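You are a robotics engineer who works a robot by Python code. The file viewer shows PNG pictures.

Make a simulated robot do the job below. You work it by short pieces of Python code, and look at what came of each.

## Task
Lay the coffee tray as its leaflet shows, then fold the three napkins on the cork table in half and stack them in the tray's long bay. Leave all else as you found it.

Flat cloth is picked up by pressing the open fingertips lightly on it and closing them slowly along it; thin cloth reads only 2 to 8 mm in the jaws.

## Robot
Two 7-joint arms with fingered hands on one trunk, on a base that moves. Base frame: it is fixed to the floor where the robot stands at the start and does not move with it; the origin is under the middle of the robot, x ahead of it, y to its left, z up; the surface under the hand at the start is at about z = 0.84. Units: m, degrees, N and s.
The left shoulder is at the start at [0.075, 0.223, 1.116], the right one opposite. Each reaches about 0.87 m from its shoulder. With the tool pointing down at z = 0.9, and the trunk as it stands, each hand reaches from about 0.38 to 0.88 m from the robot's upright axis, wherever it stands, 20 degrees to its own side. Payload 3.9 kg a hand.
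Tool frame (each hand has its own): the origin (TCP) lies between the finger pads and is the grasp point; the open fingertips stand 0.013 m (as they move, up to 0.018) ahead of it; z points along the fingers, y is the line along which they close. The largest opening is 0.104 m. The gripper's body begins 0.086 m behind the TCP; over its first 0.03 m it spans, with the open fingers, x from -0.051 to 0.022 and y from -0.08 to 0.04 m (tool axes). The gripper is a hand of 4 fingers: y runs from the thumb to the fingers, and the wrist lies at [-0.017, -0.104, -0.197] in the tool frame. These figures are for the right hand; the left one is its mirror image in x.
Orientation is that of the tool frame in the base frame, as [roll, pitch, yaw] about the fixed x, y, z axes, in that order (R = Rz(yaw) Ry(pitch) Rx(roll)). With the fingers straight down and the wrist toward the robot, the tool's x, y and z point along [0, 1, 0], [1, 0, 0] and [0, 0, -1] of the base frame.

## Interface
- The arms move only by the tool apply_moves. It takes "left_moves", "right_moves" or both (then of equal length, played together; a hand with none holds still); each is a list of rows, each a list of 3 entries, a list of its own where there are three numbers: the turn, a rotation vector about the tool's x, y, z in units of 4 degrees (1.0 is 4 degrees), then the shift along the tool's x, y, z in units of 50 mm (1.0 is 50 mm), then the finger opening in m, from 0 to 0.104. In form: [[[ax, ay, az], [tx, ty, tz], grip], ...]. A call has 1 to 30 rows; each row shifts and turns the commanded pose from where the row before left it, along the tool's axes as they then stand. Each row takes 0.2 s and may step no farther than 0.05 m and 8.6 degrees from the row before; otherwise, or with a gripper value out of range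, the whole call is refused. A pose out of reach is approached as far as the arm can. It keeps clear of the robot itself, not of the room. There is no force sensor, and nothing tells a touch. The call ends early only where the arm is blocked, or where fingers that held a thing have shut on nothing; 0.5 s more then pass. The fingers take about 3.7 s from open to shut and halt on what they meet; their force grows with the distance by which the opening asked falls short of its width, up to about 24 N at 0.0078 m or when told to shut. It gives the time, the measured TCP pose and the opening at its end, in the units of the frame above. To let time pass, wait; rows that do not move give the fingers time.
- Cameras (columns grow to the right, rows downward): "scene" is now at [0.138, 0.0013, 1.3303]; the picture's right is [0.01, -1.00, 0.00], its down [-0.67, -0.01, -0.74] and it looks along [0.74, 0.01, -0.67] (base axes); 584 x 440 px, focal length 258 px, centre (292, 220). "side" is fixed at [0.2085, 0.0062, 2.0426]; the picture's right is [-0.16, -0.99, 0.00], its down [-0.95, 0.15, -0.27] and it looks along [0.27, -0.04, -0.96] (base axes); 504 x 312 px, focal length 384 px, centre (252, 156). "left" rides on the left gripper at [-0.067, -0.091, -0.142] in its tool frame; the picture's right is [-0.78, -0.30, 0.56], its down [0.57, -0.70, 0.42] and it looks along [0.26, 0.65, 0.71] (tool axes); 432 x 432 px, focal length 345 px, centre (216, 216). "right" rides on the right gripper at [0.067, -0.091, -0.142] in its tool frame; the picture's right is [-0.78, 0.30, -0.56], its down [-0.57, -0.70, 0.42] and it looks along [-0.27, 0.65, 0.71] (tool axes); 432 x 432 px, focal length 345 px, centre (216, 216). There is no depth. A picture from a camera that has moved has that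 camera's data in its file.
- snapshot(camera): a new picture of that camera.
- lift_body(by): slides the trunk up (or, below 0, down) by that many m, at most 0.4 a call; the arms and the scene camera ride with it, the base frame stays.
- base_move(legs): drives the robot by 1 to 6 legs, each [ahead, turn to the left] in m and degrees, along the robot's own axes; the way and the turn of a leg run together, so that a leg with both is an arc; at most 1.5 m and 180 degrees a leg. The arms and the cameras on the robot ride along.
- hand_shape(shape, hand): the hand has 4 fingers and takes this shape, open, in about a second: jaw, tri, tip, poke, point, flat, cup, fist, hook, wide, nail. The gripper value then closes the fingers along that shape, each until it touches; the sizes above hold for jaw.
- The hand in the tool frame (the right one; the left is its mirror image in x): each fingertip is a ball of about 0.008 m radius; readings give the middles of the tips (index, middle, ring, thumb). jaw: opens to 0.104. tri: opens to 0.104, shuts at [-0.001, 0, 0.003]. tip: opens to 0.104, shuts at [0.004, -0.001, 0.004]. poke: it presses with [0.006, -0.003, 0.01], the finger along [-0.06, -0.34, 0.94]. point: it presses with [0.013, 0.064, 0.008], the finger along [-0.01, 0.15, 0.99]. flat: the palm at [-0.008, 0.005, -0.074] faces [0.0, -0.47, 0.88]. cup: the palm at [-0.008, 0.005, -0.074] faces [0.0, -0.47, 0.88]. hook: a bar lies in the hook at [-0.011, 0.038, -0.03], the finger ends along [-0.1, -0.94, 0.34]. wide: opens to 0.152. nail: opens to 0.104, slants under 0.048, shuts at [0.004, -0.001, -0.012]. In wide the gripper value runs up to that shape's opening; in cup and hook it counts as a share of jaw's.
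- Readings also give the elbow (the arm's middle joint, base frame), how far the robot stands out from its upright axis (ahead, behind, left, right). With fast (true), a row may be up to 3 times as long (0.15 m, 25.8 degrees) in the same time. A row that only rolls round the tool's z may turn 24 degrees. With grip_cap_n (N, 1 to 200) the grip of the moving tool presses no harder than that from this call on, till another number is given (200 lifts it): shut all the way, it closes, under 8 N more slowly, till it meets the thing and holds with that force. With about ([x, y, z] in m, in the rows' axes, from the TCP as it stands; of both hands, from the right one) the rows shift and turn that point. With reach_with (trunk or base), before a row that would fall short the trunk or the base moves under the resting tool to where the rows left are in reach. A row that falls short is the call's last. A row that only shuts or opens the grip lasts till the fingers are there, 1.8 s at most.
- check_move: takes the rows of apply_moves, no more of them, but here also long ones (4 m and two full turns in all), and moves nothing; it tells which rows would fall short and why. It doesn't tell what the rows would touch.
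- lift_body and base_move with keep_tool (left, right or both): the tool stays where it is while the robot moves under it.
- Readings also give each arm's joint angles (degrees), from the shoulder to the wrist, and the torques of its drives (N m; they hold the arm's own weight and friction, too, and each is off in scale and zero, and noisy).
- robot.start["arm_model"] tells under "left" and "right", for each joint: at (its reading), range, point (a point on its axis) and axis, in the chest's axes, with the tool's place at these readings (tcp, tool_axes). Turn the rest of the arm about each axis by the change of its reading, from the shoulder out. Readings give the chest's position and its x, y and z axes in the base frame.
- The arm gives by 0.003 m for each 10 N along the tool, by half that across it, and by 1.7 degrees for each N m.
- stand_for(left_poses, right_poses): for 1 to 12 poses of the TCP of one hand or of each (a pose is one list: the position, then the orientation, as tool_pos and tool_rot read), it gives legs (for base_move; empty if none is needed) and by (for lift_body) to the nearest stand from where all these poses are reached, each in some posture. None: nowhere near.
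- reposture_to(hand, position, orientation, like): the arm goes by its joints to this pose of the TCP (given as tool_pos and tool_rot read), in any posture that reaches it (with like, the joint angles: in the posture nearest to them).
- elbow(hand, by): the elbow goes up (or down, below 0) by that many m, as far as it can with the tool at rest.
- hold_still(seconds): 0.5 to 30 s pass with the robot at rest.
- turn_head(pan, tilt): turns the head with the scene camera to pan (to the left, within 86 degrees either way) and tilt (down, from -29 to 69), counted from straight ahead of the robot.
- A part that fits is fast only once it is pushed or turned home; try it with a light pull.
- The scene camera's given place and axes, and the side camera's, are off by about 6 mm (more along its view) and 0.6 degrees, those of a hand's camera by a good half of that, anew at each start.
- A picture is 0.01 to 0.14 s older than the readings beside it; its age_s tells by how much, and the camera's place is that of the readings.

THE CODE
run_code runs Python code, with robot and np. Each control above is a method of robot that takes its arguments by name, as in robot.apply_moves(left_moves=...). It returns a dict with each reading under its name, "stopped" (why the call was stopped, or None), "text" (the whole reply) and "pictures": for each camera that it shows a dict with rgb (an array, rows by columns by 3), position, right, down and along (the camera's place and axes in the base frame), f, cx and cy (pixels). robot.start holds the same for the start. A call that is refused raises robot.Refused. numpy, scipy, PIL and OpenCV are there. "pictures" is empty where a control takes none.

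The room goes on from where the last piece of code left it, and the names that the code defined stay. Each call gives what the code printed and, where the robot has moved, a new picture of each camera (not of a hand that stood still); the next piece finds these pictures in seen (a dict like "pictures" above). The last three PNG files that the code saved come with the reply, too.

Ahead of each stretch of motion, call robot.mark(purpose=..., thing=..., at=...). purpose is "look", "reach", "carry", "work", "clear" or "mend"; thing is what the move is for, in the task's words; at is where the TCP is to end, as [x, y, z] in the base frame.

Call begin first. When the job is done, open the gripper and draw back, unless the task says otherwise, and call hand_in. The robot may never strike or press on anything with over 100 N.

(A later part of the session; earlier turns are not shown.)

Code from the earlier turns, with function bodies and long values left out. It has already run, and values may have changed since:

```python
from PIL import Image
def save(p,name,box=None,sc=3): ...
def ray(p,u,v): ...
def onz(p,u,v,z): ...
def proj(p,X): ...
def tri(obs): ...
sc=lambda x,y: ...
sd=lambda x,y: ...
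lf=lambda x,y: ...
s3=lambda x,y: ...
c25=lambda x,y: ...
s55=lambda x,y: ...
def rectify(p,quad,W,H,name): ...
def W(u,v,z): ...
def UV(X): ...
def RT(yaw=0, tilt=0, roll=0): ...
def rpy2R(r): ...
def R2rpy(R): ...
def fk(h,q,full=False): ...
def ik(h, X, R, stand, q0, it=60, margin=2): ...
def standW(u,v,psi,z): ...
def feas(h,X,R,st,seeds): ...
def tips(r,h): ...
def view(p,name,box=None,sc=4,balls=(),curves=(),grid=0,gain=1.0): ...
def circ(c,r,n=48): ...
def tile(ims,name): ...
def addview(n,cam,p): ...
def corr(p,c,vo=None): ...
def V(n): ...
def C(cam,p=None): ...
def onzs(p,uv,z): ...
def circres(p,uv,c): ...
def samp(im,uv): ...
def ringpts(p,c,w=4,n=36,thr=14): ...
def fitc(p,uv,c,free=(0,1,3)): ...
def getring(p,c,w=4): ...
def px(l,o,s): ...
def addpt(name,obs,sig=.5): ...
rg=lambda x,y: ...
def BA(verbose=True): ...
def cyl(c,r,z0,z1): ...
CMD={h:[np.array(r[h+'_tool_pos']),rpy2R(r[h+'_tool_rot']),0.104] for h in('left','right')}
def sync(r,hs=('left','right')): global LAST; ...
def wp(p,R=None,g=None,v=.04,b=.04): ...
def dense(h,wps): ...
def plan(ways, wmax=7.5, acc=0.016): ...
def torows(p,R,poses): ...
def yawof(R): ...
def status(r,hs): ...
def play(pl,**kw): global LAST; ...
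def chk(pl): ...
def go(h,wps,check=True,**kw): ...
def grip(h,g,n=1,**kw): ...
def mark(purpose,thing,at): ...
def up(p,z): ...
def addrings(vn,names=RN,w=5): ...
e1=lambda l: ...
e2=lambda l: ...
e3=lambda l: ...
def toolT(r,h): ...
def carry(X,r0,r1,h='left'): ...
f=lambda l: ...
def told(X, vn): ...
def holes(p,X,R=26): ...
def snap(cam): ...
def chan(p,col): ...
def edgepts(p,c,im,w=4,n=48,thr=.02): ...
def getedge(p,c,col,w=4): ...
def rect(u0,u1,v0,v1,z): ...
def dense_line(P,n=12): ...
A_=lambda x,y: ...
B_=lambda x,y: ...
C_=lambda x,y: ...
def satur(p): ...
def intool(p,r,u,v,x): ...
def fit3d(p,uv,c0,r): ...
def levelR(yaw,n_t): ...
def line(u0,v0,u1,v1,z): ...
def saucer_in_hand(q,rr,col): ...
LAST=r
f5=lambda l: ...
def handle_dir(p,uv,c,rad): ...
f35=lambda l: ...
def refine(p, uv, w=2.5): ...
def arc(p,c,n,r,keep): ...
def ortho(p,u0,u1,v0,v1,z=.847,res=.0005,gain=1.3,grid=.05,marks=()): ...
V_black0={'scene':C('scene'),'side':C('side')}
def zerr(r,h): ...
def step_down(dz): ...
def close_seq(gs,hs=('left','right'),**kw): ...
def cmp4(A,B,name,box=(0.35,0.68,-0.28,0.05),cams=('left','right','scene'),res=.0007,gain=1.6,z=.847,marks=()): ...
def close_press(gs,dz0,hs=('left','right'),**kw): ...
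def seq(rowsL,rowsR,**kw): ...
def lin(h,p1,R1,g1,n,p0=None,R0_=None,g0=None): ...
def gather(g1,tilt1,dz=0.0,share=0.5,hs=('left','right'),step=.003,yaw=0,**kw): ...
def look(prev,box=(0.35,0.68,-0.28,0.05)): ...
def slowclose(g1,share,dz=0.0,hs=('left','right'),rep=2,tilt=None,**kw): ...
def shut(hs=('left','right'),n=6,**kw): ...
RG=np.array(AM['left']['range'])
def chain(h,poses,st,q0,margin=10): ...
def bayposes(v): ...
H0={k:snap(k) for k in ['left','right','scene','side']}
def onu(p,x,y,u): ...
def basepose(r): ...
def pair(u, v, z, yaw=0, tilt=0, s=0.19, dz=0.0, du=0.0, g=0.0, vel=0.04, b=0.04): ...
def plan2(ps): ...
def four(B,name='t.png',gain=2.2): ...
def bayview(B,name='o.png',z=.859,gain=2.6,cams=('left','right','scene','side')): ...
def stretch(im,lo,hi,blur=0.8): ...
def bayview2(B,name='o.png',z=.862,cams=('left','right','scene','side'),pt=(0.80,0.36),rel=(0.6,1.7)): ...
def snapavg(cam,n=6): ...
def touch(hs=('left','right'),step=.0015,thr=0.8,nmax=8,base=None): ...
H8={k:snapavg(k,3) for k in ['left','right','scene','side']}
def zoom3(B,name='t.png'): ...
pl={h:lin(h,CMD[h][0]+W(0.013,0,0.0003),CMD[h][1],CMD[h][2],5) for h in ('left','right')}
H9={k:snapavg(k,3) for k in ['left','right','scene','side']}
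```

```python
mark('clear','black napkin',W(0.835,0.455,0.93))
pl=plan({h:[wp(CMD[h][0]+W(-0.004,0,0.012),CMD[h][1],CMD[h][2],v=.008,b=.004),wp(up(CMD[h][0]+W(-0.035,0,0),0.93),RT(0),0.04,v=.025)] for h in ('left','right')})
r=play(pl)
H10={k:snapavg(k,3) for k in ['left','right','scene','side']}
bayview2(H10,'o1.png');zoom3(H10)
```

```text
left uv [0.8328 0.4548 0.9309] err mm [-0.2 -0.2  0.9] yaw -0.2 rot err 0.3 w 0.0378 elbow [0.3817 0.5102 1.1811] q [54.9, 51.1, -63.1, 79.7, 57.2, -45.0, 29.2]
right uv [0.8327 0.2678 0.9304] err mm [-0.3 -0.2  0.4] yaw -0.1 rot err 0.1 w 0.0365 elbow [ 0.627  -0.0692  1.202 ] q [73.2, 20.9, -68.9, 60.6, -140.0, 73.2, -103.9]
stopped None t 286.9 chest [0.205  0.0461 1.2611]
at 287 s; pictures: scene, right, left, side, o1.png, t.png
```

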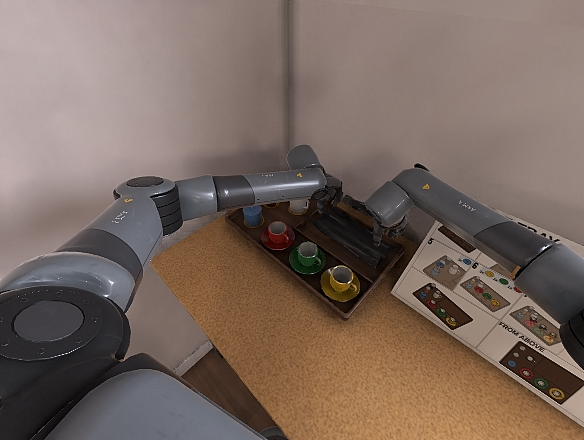

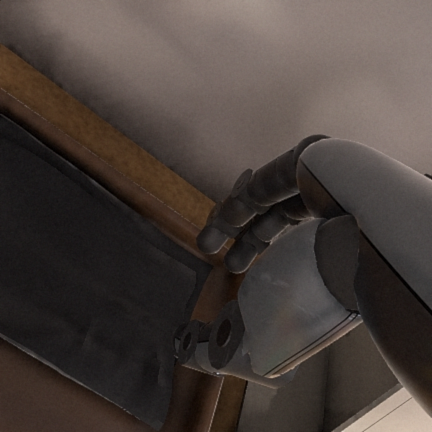

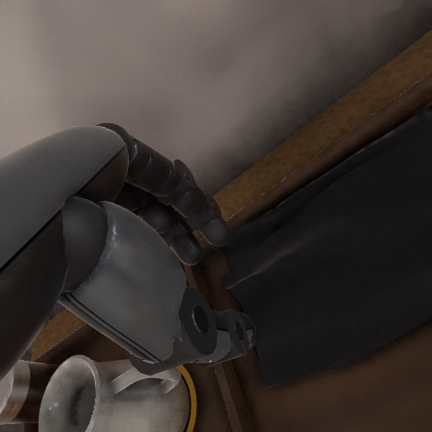

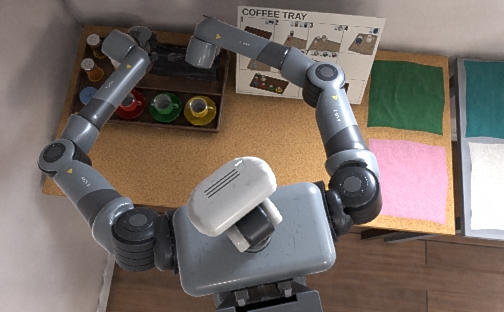

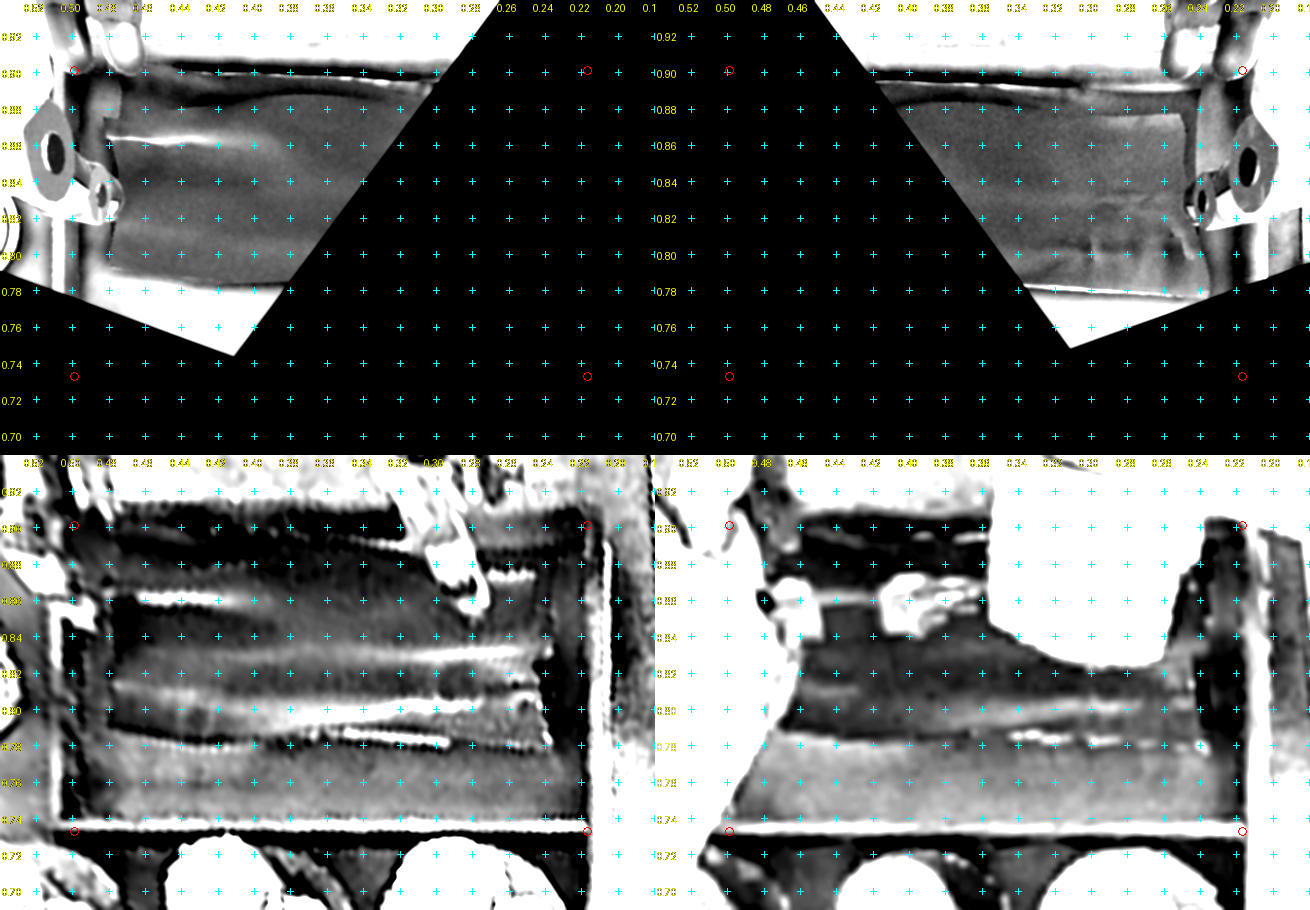

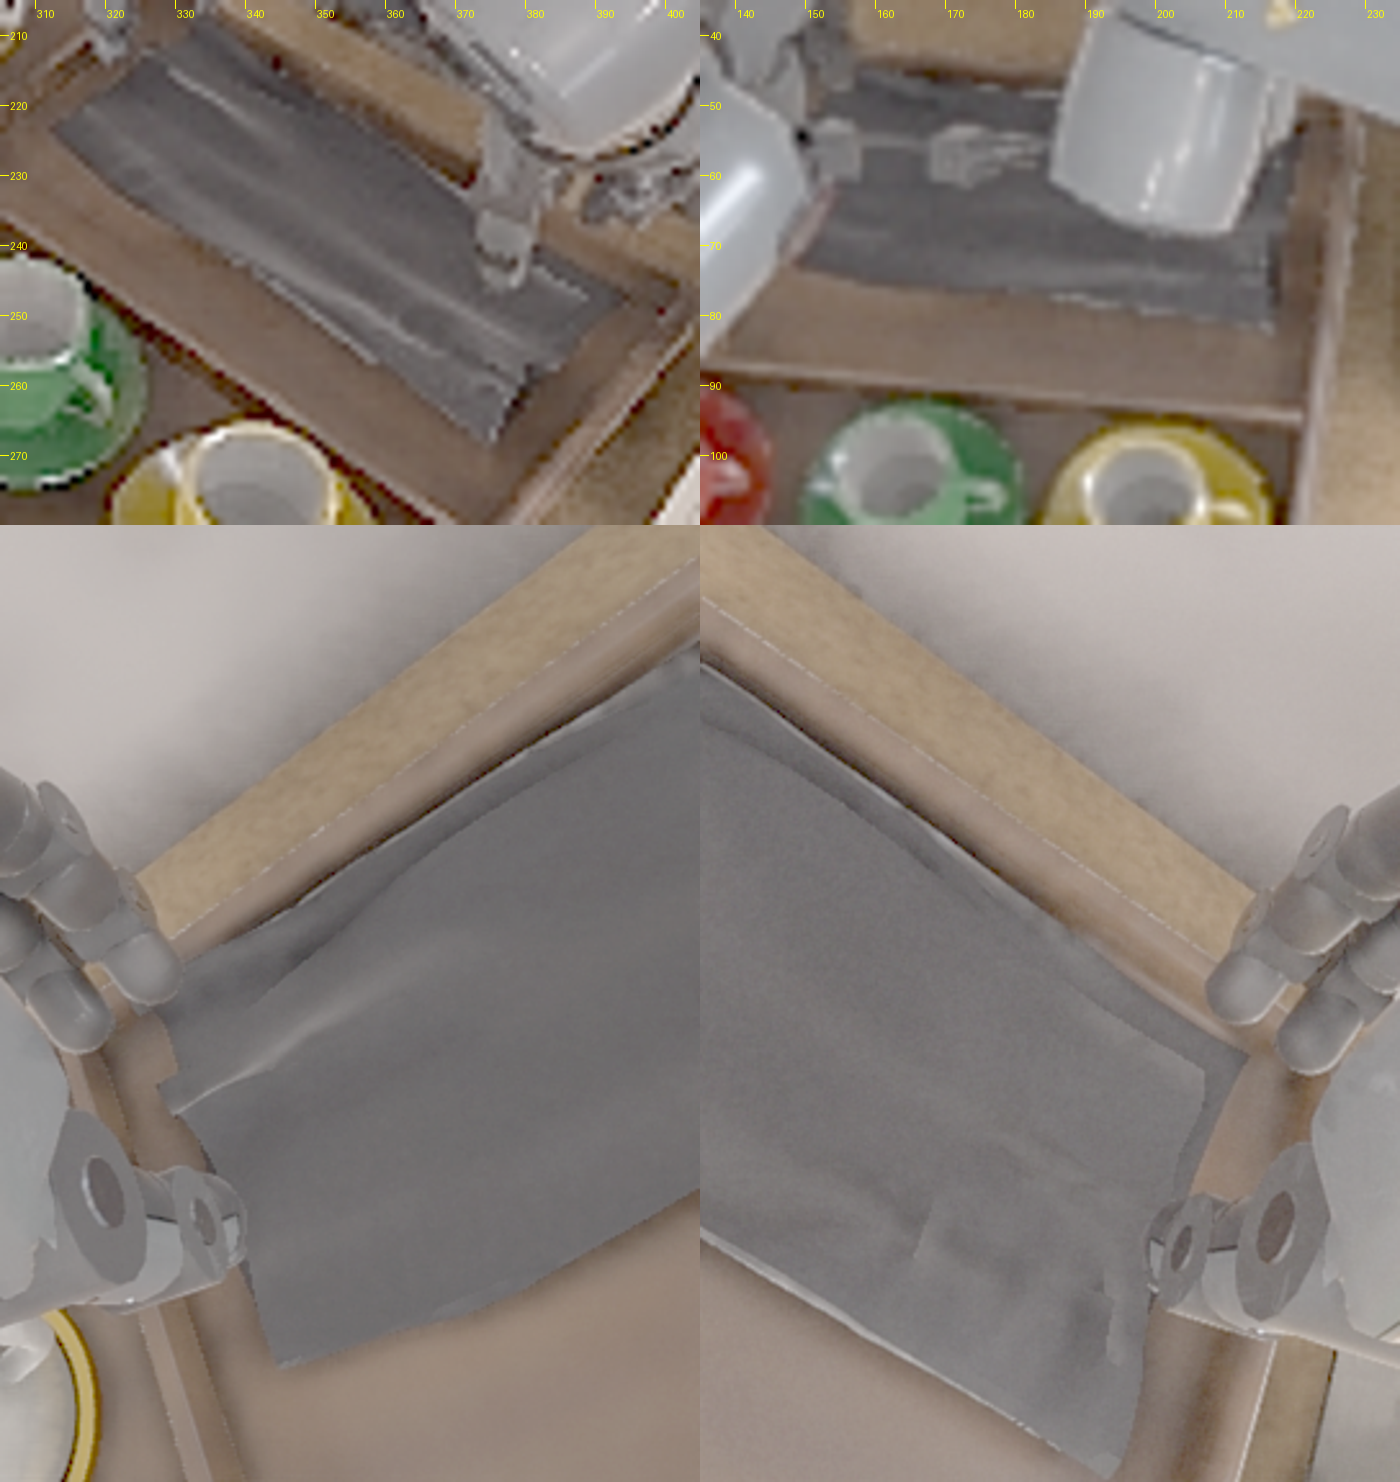

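```python
qNow={h:np.array(LAST[h+'_joint angles']) for h in ('left','right')}
def margins(q): return np.minimum(q-RG[:,0],RG[:,1]-q).min()
def report(name,st,poses):
    print(name,st)
    for h in ('left','right'):
        o=chain(h,poses[h],standW(*st),qSeed[h])
        print('  ',h,'err',[float(round(x[1],3)) for x in o],'d',[float(round(x[3],2)) for x in o],'q',np.round(o[0][0]),np.round(o[-1][0]),'elb',np.round(o[0][2],2))
qSeed={'left':np.array([44.8,33.5,-74.5,99.7,14.1,-77.4,89.8]),'right':np.array([36.2,56.7,-50.1,95.5,-139.9,51.5,-137.0])}
pinkfar={'left':[(W(0.60,-0.31,0.857),RT(0)),(W(0.53,-0.31,1.15),RT(0))],'right':[(W(0.60,-0.50,0.857),RT(0)),(W(0.53,-0.50,1.15),RT(0))]}
pinkright={'left':[(W(0.60,-0.50,0.857),RT(-90)),(W(0.60,-0.43,1.15),RT(-90))],'right':[(W(0.41,-0.50,0.857),RT(-90)),(W(0.41,-0.43,1.15),RT(-90))]}
greennear={'left':[(W(0.71,-0.31,0.857),RT(0)),(W(0.75,-0.31,1.15),RT(0))],'right':[(W(0.71,-0.50,0.857),RT(0)),(W(0.75,-0.50,1.15),RT(0))]}
for psi in (-20,-30,-40): report('pinkfar',(0.206,0.048,psi,1.26),pinkfar)
for psi in (-45,-55,-65): report('pinkright',(0.206,0.048,psi,1.26),pinkright)
for psi in (-25,-32,-40): report('greennear',(0.206,0.048,psi,1.26),greennear)
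```

```text
pinkfar (0.206, 0.048, -20, 1.26)
   left err [0.0, 0.0] d [0.58, 0.52] q [ 54. -10. -79.  64.  15. -92. 107.] [ 109.    6.  -76.   93.   75. -105.  126.] elb [0.51 0.05 1.09]
   right err [0.015, 0.099] d [0.49, 0.33] q [  93.   72. -137.   87. -154.   -6.  -94.] [  81.  117.  -81.  119.  -91.   47. -162.] elb [ 0.31 -0.46  1.33]
pinkfar (0.206, 0.048, -30, 1.26)
   left err [0.0, 0.0] d [0.54, 0.49] q [ 49.   2. -75.  76.  13. -98. 111.] [ 109.   19.  -80.  103.   80. -105.  133.] elb [0.55 0.05 1.07]
   right err [0.015, 0.093] d [0.51, 0.35] q [  95.   55. -137.   80. -154.   -8.  -88.] [ 110.  100. -108.  113.  -91.   44. -162.] elb [ 0.31 -0.44  1.33]
pinkfar (0.206, 0.048, -40, 1.26)
   left err [0.0, 0.0] d [0.51, 0.45] q [  44.   14.  -71.   87.   12. -103.  114.] [ 109.   32.  -83.  112.   85. -105.  139.] elb [0.58 0.04 1.06]
   right err [0.066, 0.093] d [0.5, 0.38] q [  85.   54. -117.   76.  -96.    9. -162.] [  94.   86.  -87.  107.  -92.   46. -162.] elb [ 0.22 -0.45  1.29]
pinkright (0.206, 0.048, -45, 1.26)
   left err [0.0, 0.0] d [0.61, 0.51] q [ 69.  14. -85.  57.  64. -34.  22.] [ 87.  44. -69.  97.  78. -60.  30.] elb [ 0.6  -0.06  1.17]
   right err [0.0, 0.0] d [0.42, 0.33] q [  35.   57.  -50.  104. -154.   86.  -85.] [  83.   77.  -62.  120. -110.  105.  -79.] elb [ 0.06 -0.43  1.14]
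pinkright (0.206, 0.048, -55, 1.26)
   left err [0.0, 0.0] d [0.57, 0.47] q [ 63.  32. -82.  73.  53. -36.  35.] [ 81.  60. -67. 108.  76. -61.  35.] elb [ 0.65 -0.06  1.16]
   right err [0.0, 0.0] d [0.46, 0.37] q [  46.   46.  -59.   95. -154.   85.  -88.] [  87.   61.  -64.  112. -113.  105.  -82.] elb [ 0.06 -0.41  1.14]
pinkright (0.206, 0.048, -65, 1.26)
   left err [0.0, 0.0] d [0.54, 0.43] q [ 56.  48. -78.  85.  46. -36.  43.] [ 75.  77. -64. 118.  77. -60.  38.] elb [ 0.68 -0.07  1.17]
   right err [0.0, 0.0] d [0.49, 0.41] q [  55.   33.  -64.   85. -154.   82.  -92.] [  88.   46.  -62.  103. -118.  105.  -87.] elb [ 0.06 -0.38  1.14]
greennear (0.206, 0.048, -25, 1.26)
   left err [0.0, 0.0] d [0.59, 0.57] q [ 58.  -1. -74.  58.  19. -83. 101.] [  83.   11.  -58.   72.   39. -105.   89.] elb [0.56 0.05 1.11]
   right err [0.064, 0.093] d [0.52, 0.49] q [  84.   58. -123.   69.  -86.    7. -162.] [ 100.   74. -100.   80.  -86.   42. -162.] elb [ 0.33 -0.44  1.29]
greennear (0.206, 0.048, -32, 1.26)
   left err [0.0, 0.0] d [0.57, 0.54] q [ 54.  10. -71.  69.  18. -87. 104.] [  84.   26.  -64.   83.   49. -105.   97.] elb [0.59 0.05 1.1 ]
   right err [0.072, 0.1] d [0.54, 0.51] q [  85.   49. -120.   64.  -87.    9. -162.] [  94.   63.  -87.   75.  -92.   46. -162.] elb [ 0.31 -0.43  1.28]
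greennear (0.206, 0.048, -40, 1.26)
   left err [0.0, 0.0] d [0.54, 0.51] q [ 48.  21. -68.  79.  17. -91. 106.] [  84.   41.  -68.   94.   56. -105.  104.] elb [0.62 0.05 1.09]
   right err [0.091, 0.114] d [0.56, 0.53] q [  88.   36. -124.   58.  -82.    8. -162.] [  95.   52.  -85.   68.  -94.   45. -162.] elb [ 0.3  -0.41  1.27]
at 287 s; pictures: none, as the robot has not moved
```

```python
def ok_chain(h,poses,st,q0,margin=8):
    o=chain(h,poses,standW(*st),q0,margin);return max(x[1] for x in o),max(x[3] for x in o),o
for base in [(0.206,0.048),(0.25,0.02),(0.28,-0.02)]:
  for phi in (0,-12,-24):
    row=[]
    for psi in (-5,-12,-19,-26,-33,-40):
        P={h:[(W(0.71,v,0.857),RT(phi)),(W(0.73,v,1.0),RT(phi)),(W(0.73,v,1.12),RT(phi))] for h,v in (('left',-0.31),('right',-0.50))}
        eL,dL,_=ok_chain('left',P['left'],(*base,psi,1.26),qSeed['left']);eR,dR,_=ok_chain('right',P['right'],(*base,psi,1.26),qSeed['right'])
        row.append('%d: L%.3f/%.2f R%.3f/%.2f'%(psi,eL,dL,eR,dR))
    print(base,phi,' | '.join(row))
qUn=np.array([36.2,56.7,-50.1,95.5,40.1,-51.5,43.0])
print(fk('right',qUn)[0],fk('right',qSeed['right'])[0])
```

```text
(0.206, 0.048) 0 -5: L0.058/0.63 R0.081/0.48 | -12: L0.013/0.62 R0.078/0.49 | -19: L0.000/0.61 R0.078/0.51 | -26: L0.000/0.59 R0.083/0.53 | -33: L0.000/0.56 R0.091/0.54 | -40: L0.000/0.54 R0.103/0.56
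(0.206, 0.048) -12 -5: L0.038/0.62 R0.034/0.49 | -12: L0.000/0.62 R0.032/0.51 | -19: L0.000/0.60 R0.032/0.52 | -26: L0.000/0.57 R0.036/0.54 | -33: L0.000/0.55 R0.045/0.56 | -40: L0.000/0.52 R0.056/0.57
(0.206, 0.048) -24 -5: L0.016/0.62 R0.000/0.50 | -12: L0.000/0.61 R0.000/0.51 | -19: L0.000/0.59 R0.000/0.53 | -26: L0.000/0.56 R0.000/0.55 | -33: L0.000/0.54 R0.000/0.58 | -40: L0.000/0.51 R0.009/0.59
(0.25, 0.02) 0 -5: L0.016/0.60 R0.069/0.45 | -12: L0.000/0.60 R0.064/0.47 | -19: L0.000/0.57 R0.062/0.48 | -26: L0.000/0.55 R0.064/0.50 | -33: L0.000/0.53 R0.070/0.52 | -40: L0.000/0.50 R0.080/0.53
(0.25, 0.02) -12 -5: L0.000/0.60 R0.022/0.46 | -12: L0.000/0.58 R0.017/0.48 | -19: L0.000/0.56 R0.015/0.49 | -26: L0.000/0.53 R0.017/0.51 | -33: L0.000/0.51 R0.021/0.53 | -40: L0.000/0.48 R0.029/0.55
(0.25, 0.02) -24 -5: L0.000/0.59 R0.000/0.45 | -12: L0.000/0.57 R0.000/0.47 | -19: L0.000/0.55 R0.000/0.48 | -26: L0.000/0.52 R0.000/0.51 | -33: L0.000/0.50 R0.000/0.53 | -40: L0.000/0.47 R0.000/0.55
(0.28, -0.02) 0 -5: L0.000/0.57 R0.051/0.43 | -12: L0.000/0.55 R0.045/0.44 | -19: L0.000/0.53 R0.042/0.45 | -26: L0.000/0.51 R0.042/0.47 | -33: L0.000/0.48 R0.046/0.49 | -40: L0.000/0.46 R0.055/0.51
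(0.28, -0.02) -12 -5: L0.000/0.56 R0.004/0.42 | -12: L0.000/0.54 R0.000/0.43 | -19: L0.000/0.51 R0.000/0.45 | -26: L0.000/0.49 R0.000/0.47 | -33: L0.000/0.47 R0.000/0.49 | -40: L0.000/0.44 R0.005/0.52
(0.28, -0.02) -24 -5: L0.000/0.55 R0.000/0.41 | -12: L0.000/0.52 R0.000/0.42 | -19: L0.000/0.50 R0.000/0.44 | -26: L0.000/0.48 R0.000/0.46 | -33: L0.000/0.45 R0.000/0.49 | -40: L0.000/0.43 R0.000/0.51
[ 0.6531 -0.2503 -0.3535] [ 0.5753 -0.1693 -0.4043]
at 287 s; pictures: none, as the robot has not moved
```

```python
ims=[ortho(p,0.30,1.0,-0.72,-0.22,z=.846,res=.0011,gain=1.3,grid=.05) for p in (V_black0['side'],V_black0['scene'],H0['right'],C('right',V('right10')) if False else V('right10'))]
w,h=ims[0].size;im=Image.new('RGB',(4*w,h))
for i,x in enumerate(ims): im.paste(x,(i*w,0))
im.save('o.png')
```

```text
at 287 s; pictures: o.png
```

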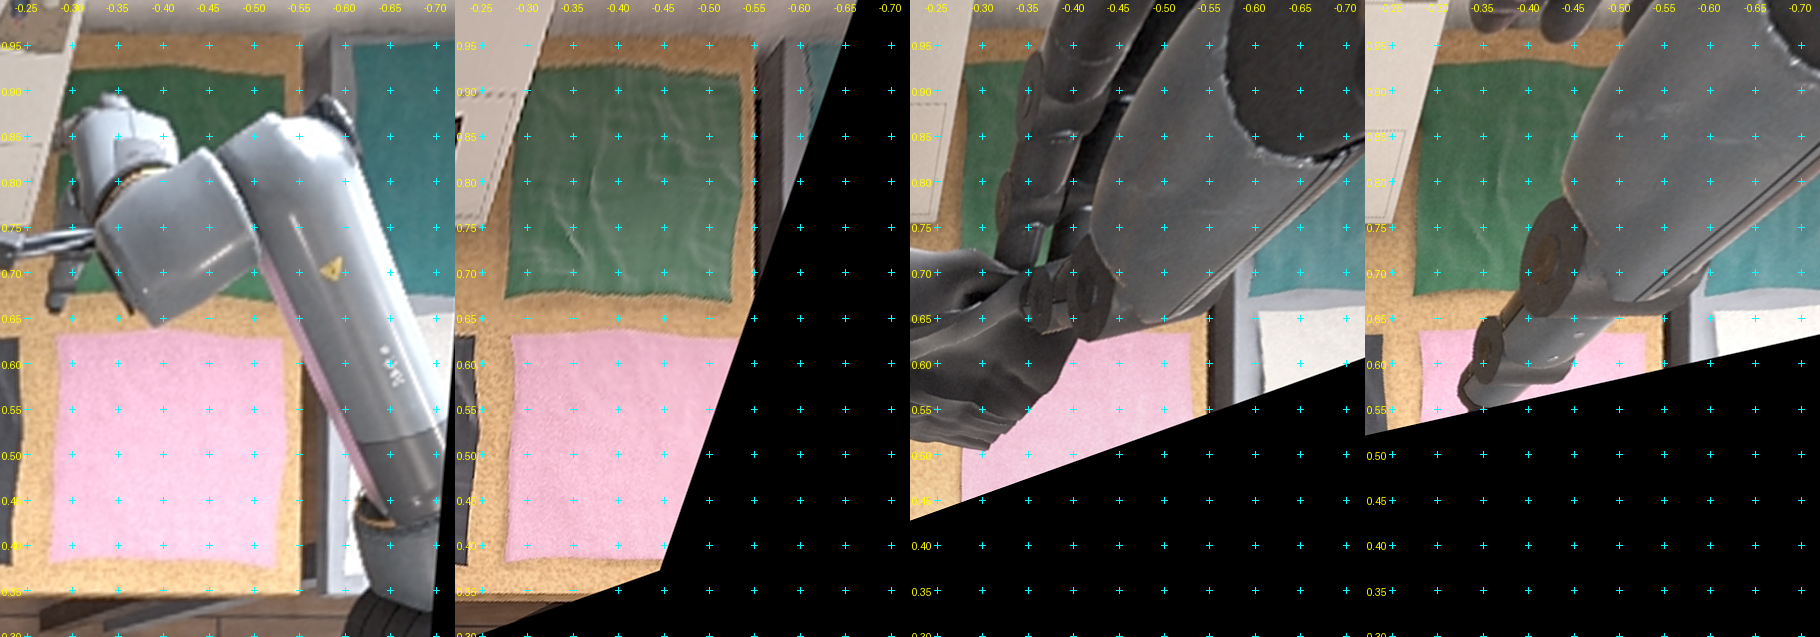

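```python
mark('reach','pink napkin',W(0.597,-0.505,0.857))
pl=plan2([pair(0.81,0.35,1.01,-2,g=0.05,vel=.04,b=.05),pair(0.708,0.219,1.12,-15.5,g=0.054,vel=.045)])
if chk(pl):
    r=play(pl)
    H11={k:snapavg(k,3) for k in ['scene','side']}
    r=robot.base_move(legs=[[0.0,-75.0]]);sync(r)
    print(r['stopped'],basepose(r));status(r,('left','right'))
```

```text
left uv [0.7334 0.311  1.1206] err mm [-0.   0.5  0.6] yaw -15.6 rot err 0.2 w 0.0531 elbow [0.3461 0.5463 1.2591] q [63.3, 67.1, -53.5, 119.6, 69.2, -64.8, 35.9]
right uv [0.6822 0.1272 1.1202] err mm [-0.4 -0.3  0.2] yaw -15.6 rot err 0.2 w 0.0529 elbow [ 0.6299 -0.1976  1.3461] q [92.9, 54.4, -72.5, 113.7, -111.6, 102.4, -72.8]
stopped None t 289.4 chest [0.2053 0.0462 1.2603]
None (np.float64(0.20410058725201208), np.float64(0.046132096022008476), np.float64(-58.39999999999999))
left uv [ 0.5959 -0.3967  1.1202] err mm [0. 0. 0.] yaw -90.9 rot err 0.0 w 0.0531 elbow [0.7249 0.0368 1.2591] q [63.3, 67.0, -53.4, 119.5, 69.3, -65.0, 35.9]
right uv [ 0.4053 -0.3945  1.1192] err mm [0. 0. 0.] yaw -90.9 rot err 0.0 w 0.0529 elbow [ 0.0774 -0.4275  1.3458] q [92.8, 54.4, -72.5, 113.6, -111.6, 102.4, -72.8]
stopped None t 293.2 chest [0.2058 0.0463 1.2603]
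at 293 s; pictures: scene, right, left, side
```

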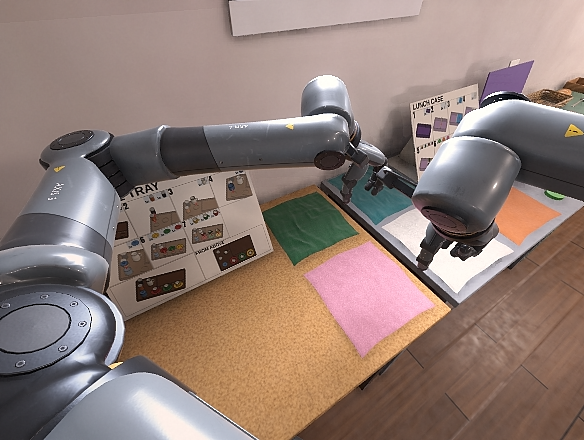

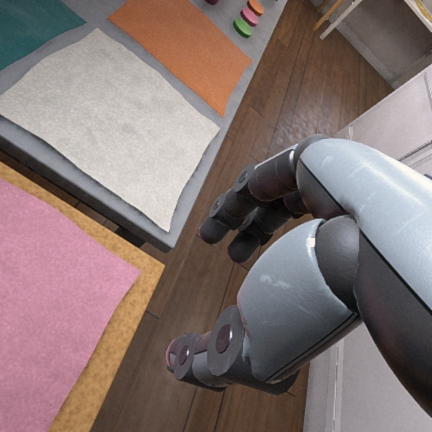

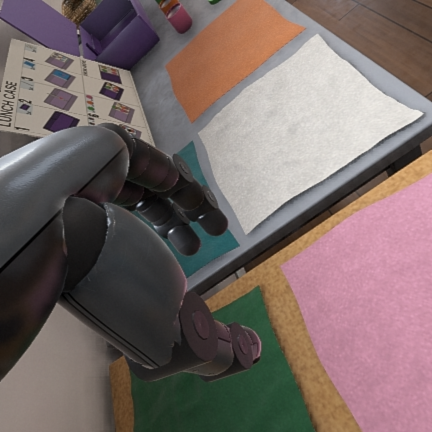

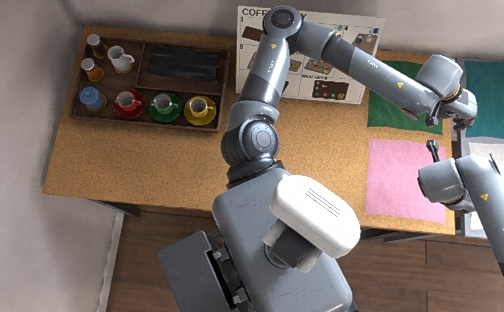

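```python
P0={k:snap(k) for k in ['left','right','scene','side']}
mkp=[(0.631,-0.281),(0.627,-0.530),(0.377,-0.521),(0.381,-0.274)]
PB=(0.34,0.68,-0.58,-0.24)
def quad(B,box,name='o.png',z=.847,gain=1.0,marks=(),res=.0006,grid=.02):
    ims=[ortho(B[k],*box,z=z,res=res,gain=gain,marks=marks,grid=grid) for k in ('left','right','scene','side')]
    w,h=ims[0].size;im=Image.new('RGB',(2*w,2*h))
    for i,x in enumerate(ims): im.paste(x,((i%2)*w,(i//2)*h))
    im.save(name)
quad(P0,PB,marks=mkp)
bayview2({'scene':H11['scene'],'side':P0['side']},'o2.png',cams=('scene','side'))
```

```text
at 293 s; pictures: o.png, o2.png
```

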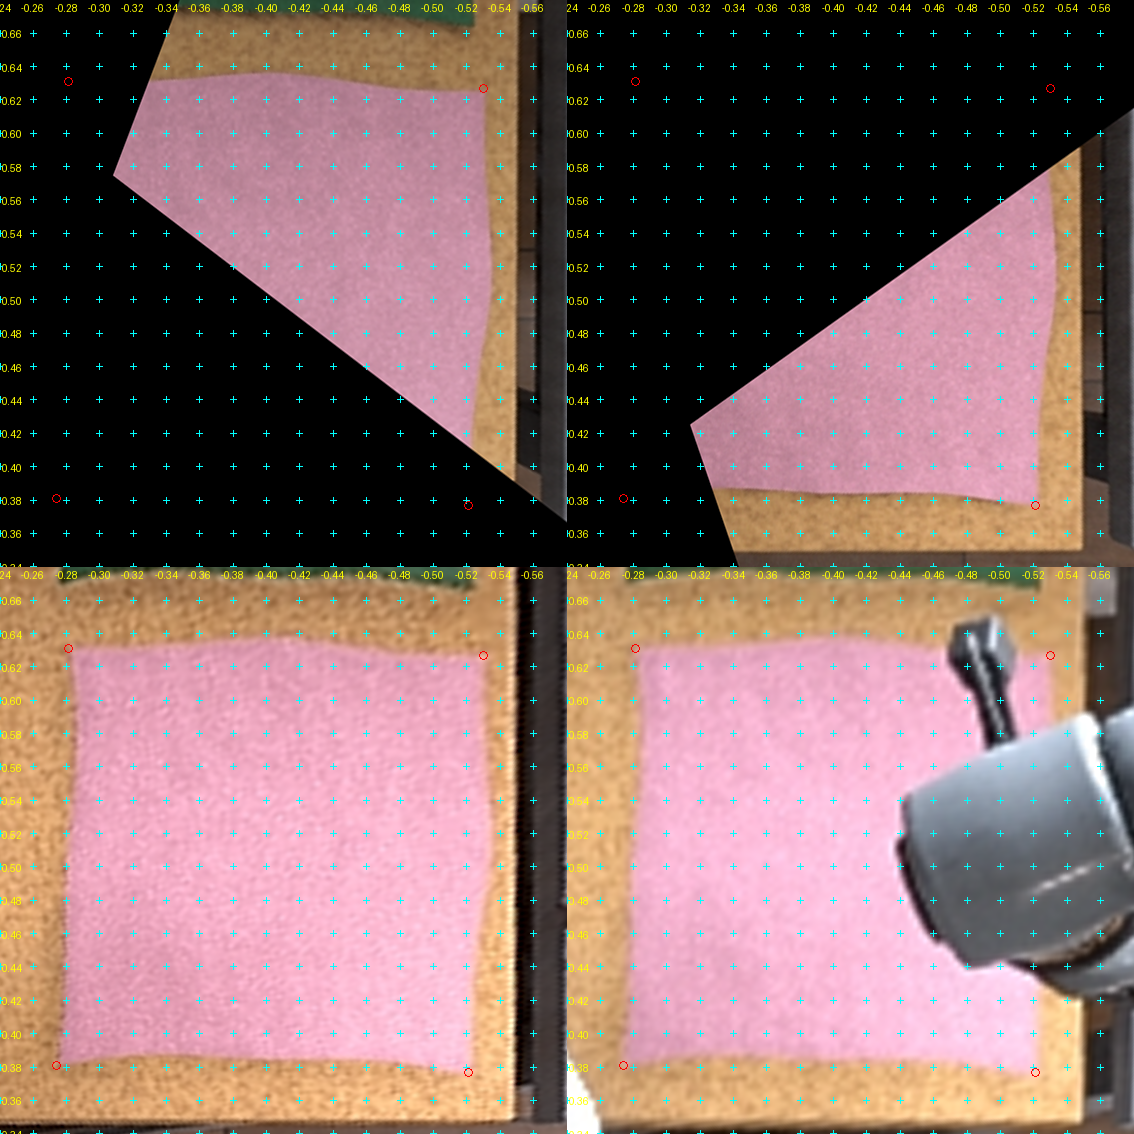

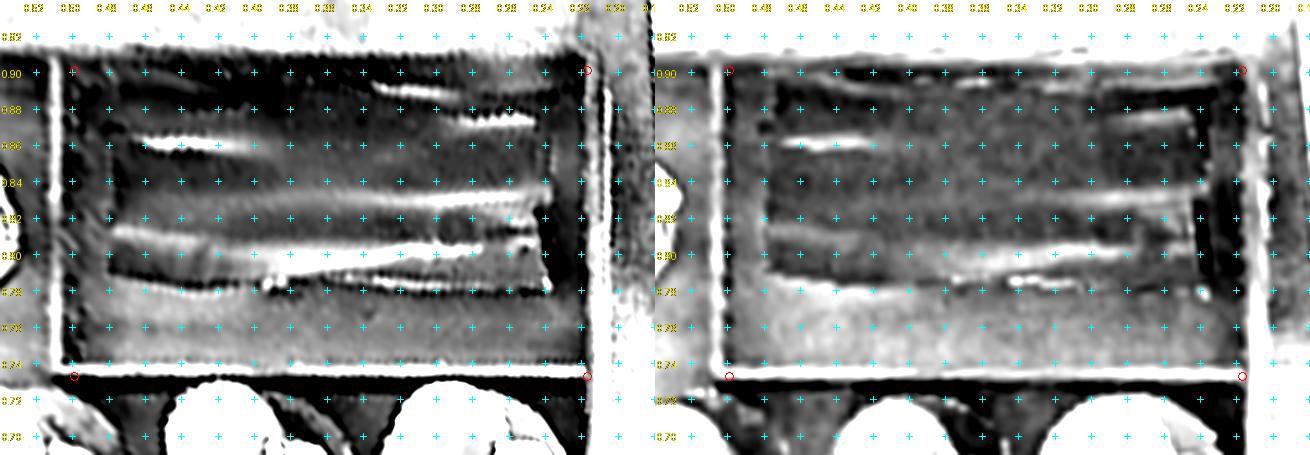

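```python
YP=-91.5
pl=plan({'left':[wp(W(0.597,-0.506,0.90),RT(YP),0.054,v=.045,b=.03),wp(W(0.597,-0.506,0.8565),RT(YP),0.054,v=.012)],
         'right':[wp(W(0.407,-0.500,0.90),RT(YP),0.054,v=.045,b=.03),wp(W(0.407,-0.500,0.8565),RT(YP),0.054,v=.012)]})
if chk(pl): r=play(pl)
for h in pl: print(h,LAST[h+'_fingertips'],LAST[h+'_joint torques'])
def handzoom(name='t.png',gain=1.2):
    B={k:snap(k) for k in ['left','right','scene','side']}
    ims=[view(B['left'],None,(130,160,350,432),2.8,gain=gain),view(B['right'],None,(82,160,302,432),2.8,gain=gain)]
    w,h=ims[0].size;im=Image.new('RGB',(2*w,h))
    for i,x in enumerate(ims): im.paste(x,(i*w,0))
    im.save(name);return B
P1=handzoom()
```

```text
left uv [ 0.5977 -0.5058  0.8582] err mm [0.7 0.2 1.7] yaw -91.2 rot err 0.4 w 0.0531 elbow [ 0.6496 -0.0609  1.1361] q [54.5, 34.4, -70.2, 76.0, 48.5, -40.7, 28.9]
right uv [ 0.4063 -0.5002  0.8567] err mm [-0.7 -0.2  0.2] yaw -91.4 rot err 0.2 w 0.0529 elbow [ 0.0955 -0.4289  1.2229] q [71.7, 43.6, -89.0, 89.1, -136.8, 74.8, -72.7]
stopped None t 296.0 chest [0.205  0.0467 1.2606]
left [[-0.0094, 0.0342, 0.0047], [0.0105, 0.0339, 0.004], [0.0302, -0.0074, -0.0544], [0.0001, -0.037, 0.0029]] [14.01, 1.9, 7.98, 2.19, -0.68, 0.23, 0.07]
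right [[0.0103, 0.0346, 0.0032], [-0.0113, 0.0356, 0.0041], [-0.0301, -0.0061, -0.054], [0.0001, -0.0352, 0.0029]] [12.69, 8.13, 6.63, 0.86, 0.17, 0.13, -0.11]
at 296 s; pictures: scene, right, left, side, t.png
```

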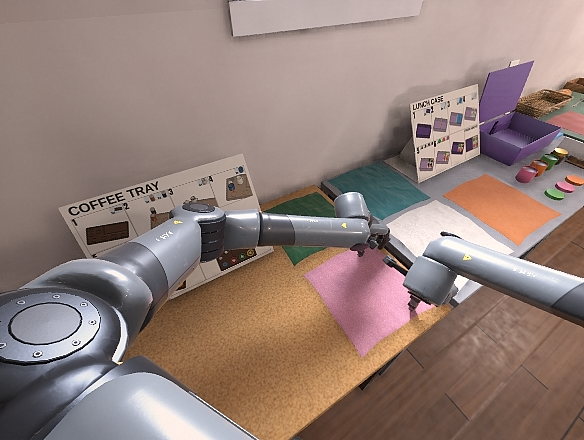

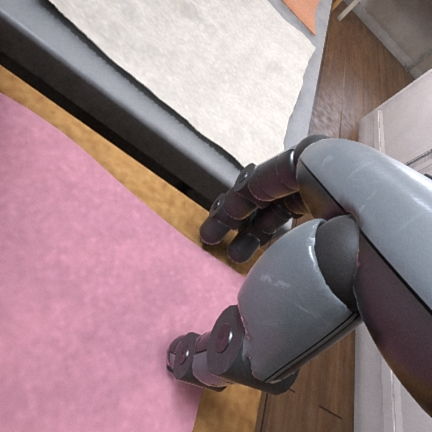

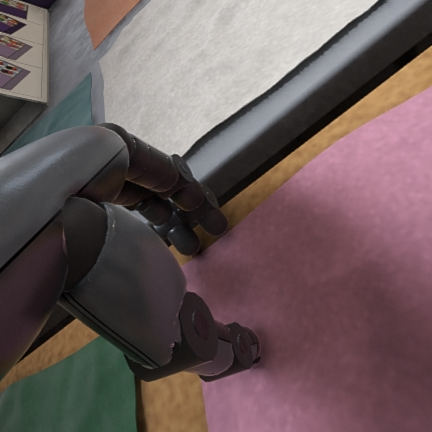

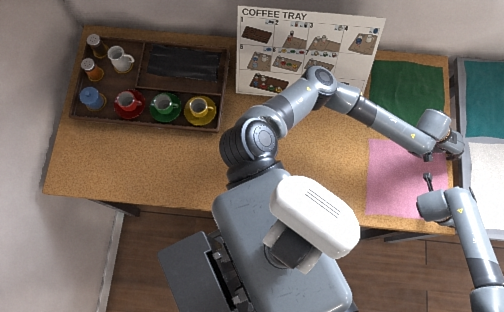

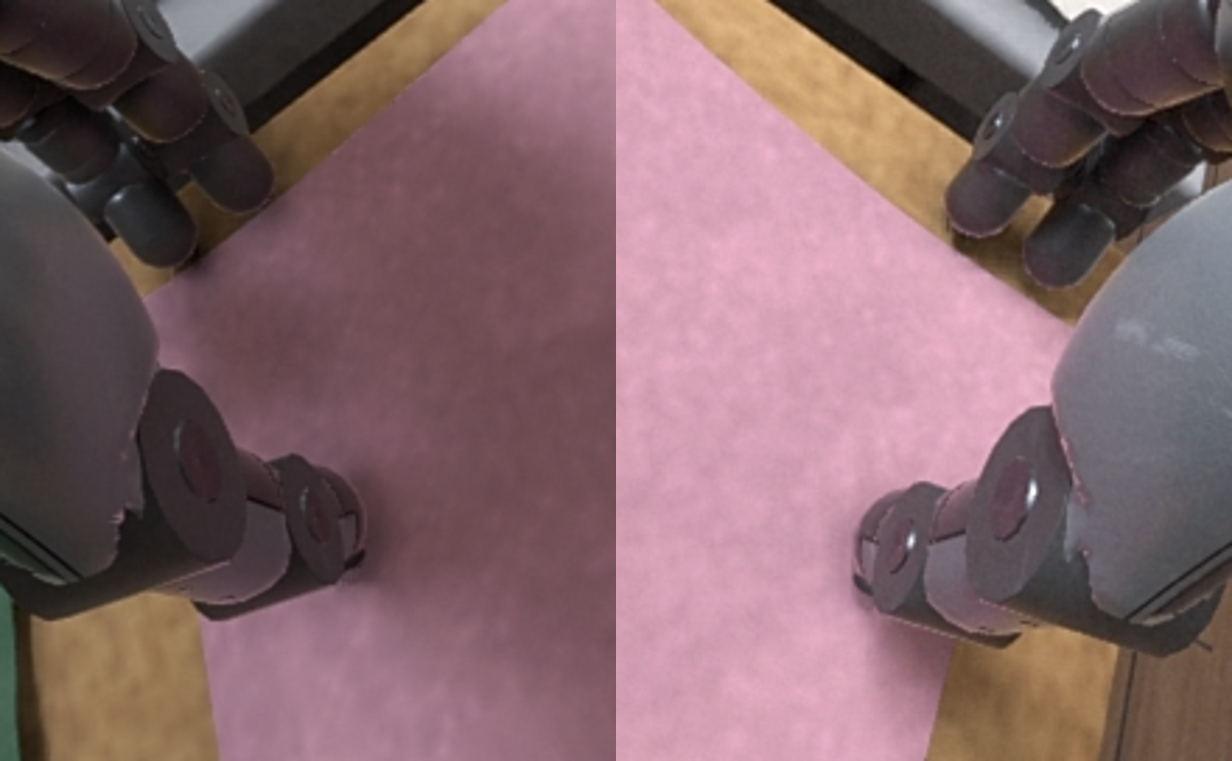

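```python
mark('work','pink napkin',W(0.597,-0.487,0.857))
touch(hs=('right',),nmax=3,base={'right':0.1},step=.0013,thr=0.8)
slowclose(0.030,0.5,dz=0.0,grip_cap_n=6)
P2=handzoom()
```

```text
{'right': (0.8565, np.float64(1.2), [12.46, 7.06, 6.14, 1.03])} None
left uv [ 0.597  -0.4939  0.8582] err mm [-0.3  0.1  1.7] yaw -91.2 rot err 0.4 w 0.0273 elbow [ 0.6569 -0.0499  1.134 ] q [52.9, 36.6, -69.8, 79.7, 46.8, -41.2, 30.3]
right uv [ 0.4068 -0.4884  0.8561] err mm [-0.5 -0.4  0.9] yaw -91.5 rot err 0.3 w 0.0273 elbow [ 0.0973 -0.4285  1.222 ] q [71.7, 43.2, -89.3, 90.8, -137.3, 76.2, -70.9]
stopped None t 301.5 chest [0.2049 0.0461 1.2605]
left [[-0.0092, 0.0237, 0.0041], [0.0105, 0.0197, 0.0035], [0.03, -0.0065, -0.0622], [0.0006, -0.0178, 0.0014]] [13.24, 3.5, 7.48, 1.4, -0.6, -0.28, -0.05]
right [[0.0094, 0.0208, 0.0046], [-0.0119, 0.0204, 0.0028], [-0.0299, -0.0061, -0.059], [-0.0009, -0.0197, 0.0021]] [11.72, 7.16, 5.57, 1.89, 0.54, 0.07, -0.23]
at 302 s; pictures: scene, right, left, side, t.png
```

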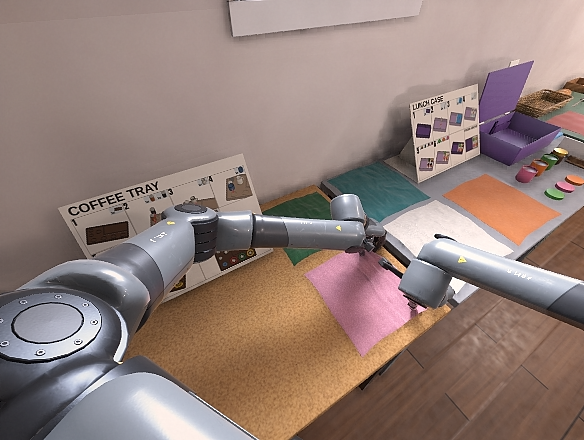

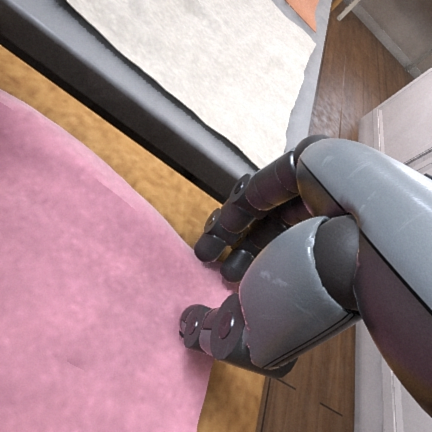

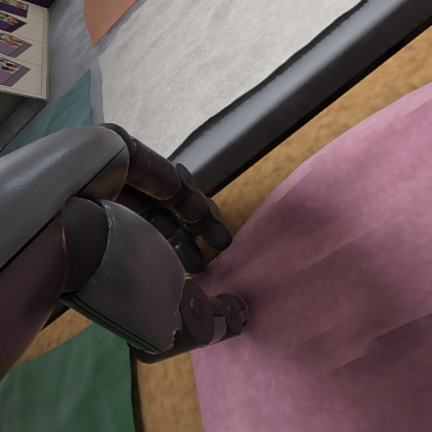

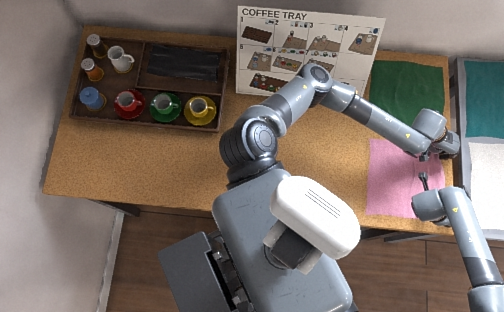

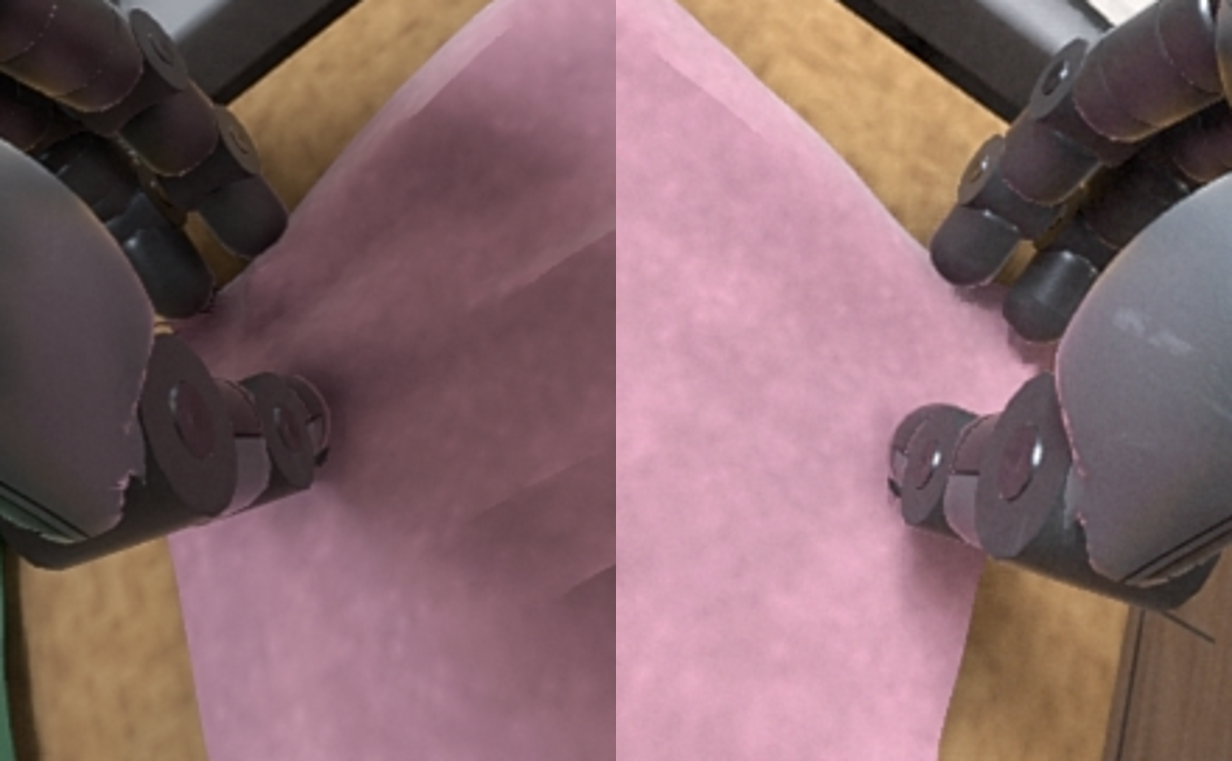

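```python
slowclose(0.015,0.4,dz=0.0,rep=1)
shut(grip_cap_n=20)
P3=handzoom()
quad(P3,PB,marks=mkp)
```

```text
left uv [ 0.597  -0.4884  0.8584] err mm [-0.5 -0.4  1.9] yaw -91.2 rot err 0.4 w 0.0195 elbow [ 0.6594 -0.044   1.1341] q [52.2, 37.6, -69.6, 81.3, 46.3, -41.5, 30.8]
right uv [ 0.4068 -0.4824  0.856 ] err mm [-0.6 -0.4  0.8] yaw -91.5 rot err 0.3 w 0.0223 elbow [ 0.0985 -0.428   1.222 ] q [71.8, 43.0, -89.4, 91.6, -137.5, 76.9, -70.1]
stopped None t 303.2 chest [0.2046 0.0463 1.2606]
left [[-0.0095, 0.02, 0.0041], [0.011, 0.0152, 0.0023], [0.0299, -0.0063, -0.0631], [0.0006, -0.0117, 0.0011]] [13.3, 4.36, 7.47, 1.25, -0.64, -0.26, -0.14]
right [[0.0084, 0.0183, 0.0022], [-0.0115, 0.0148, 0.0025], [-0.0298, -0.0071, -0.0605], [0.0011, -0.0114, 0.0012]] [11.98, 5.42, 5.59, 1.58, 0.63, 0.02, -0.25]
time_s: 305.8
left_tool_pos: [0.4514, -0.6237, 0.8585]
left_tool_rot: [-179.9, 0.0, -16.1]
left_width: 0.009
left_shape: tri
left_fingertips: [[-0.0079, 0.0125, 0.0035], [0.0113, 0.0093, 0.0013], [0.0304, -0.0054, -0.0643], [-0.0008, -0.0035, -0.0006]]
left_joint angles: [52.2, 37.8, -69.6, 81.7, 46.2, -41.9, 30.9]
left_joint torques: [15.27, 4.54, 9.27, 2.01, -0.98, 0.18, -0.11]
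left_elbow: [0.627, -0.2121, 1.134]
right_tool_pos: [0.2696, -0.5699, 0.8574]
right_tool_rot: [179.8, 0.1, -16.4]
right_width: 0.0
right_shape: tri
right_fingertips: [[0.0068, 0.0051, 0.0052], [-0.0105, 0.001, 0.0037], [-0.03, -0.0074, -0.055], [-0.0003, -0.0038, 0.0039]]
right_joint angles: [71.9, 43.1, -89.3, 91.8, -137.2, 77.0, -70.2]
right_joint torques: [12.52, 6.61, 5.83, 0.45, 0.27, 0.16, -0.17]
right_elbow: [-0.0151, -0.4399, 1.222]
left joints allow a turn about the tool's z of: [60.0, -30.0]
right joints allow a turn about the tool's z of: [300.0, -70.0]
trunk travel left (down, up): [-0.713, 0.227]
robot x, y, heading: [0.2091, -0.0079, -73.3]
stands out: [0.71, 0.24, 0.41, 0.42]
chest position: [0.2098, -0.0077, 1.2605]
chest axes: [[0.2854, -0.9584, 0.0002], [0.9584, 0.2854, 0.0001], [-0.0002, 0.0002, 1.0]]
head pan, tilt: [27.0, 44.9]
stopped in row 6 (right hand): the held thing left the tool; the commanded pose is now the measured one
left uv [ 0.5966 -0.4867  0.8585] err mm [-0.9  1.3  2.3] yaw -91.2 rot err 0.3 w 0.009 elbow [ 0.6605 -0.0437  1.134 ] q [52.2, 37.8, -69.6, 81.7, 46.2, -41.9, 30.9]
right uv [ 0.4071 -0.4814  0.8574] err mm [-0.4  0.6  2.5] yaw -91.5 rot err 0.2 w 0.0 elbow [ 0.0985 -0.429   1.222 ] q [71.9, 43.1, -89.3, 91.8, -137.2, 77.0, -70.2]
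stopped stopped in row 6 (right hand): the held thing left the tool; the commanded pose is now the measured one t 305.8 chest [0.2047 0.0465 1.2605]
move fell short
left [[-0.0079, 0.0125, 0.0035], [0.0113, 0.0093, 0.0013], [0.0304, -0.0054, -0.0643], [-0.0008, -0.0035, -0.0006]] [15.27, 4.54, 9.27, 2.01, -0.98, 0.18, -0.11]
right [[0.0068, 0.0051, 0.0052], [-0.0105, 0.001, 0.0037], [-0.03, -0.0074, -0.055], [-0.0003, -0.0038, 0.0039]] [12.52, 6.61, 5.83, 0.45, 0.27, 0.16, -0.17]
at 306 s; pictures: scene, right, left, side, t.png, o.png
```

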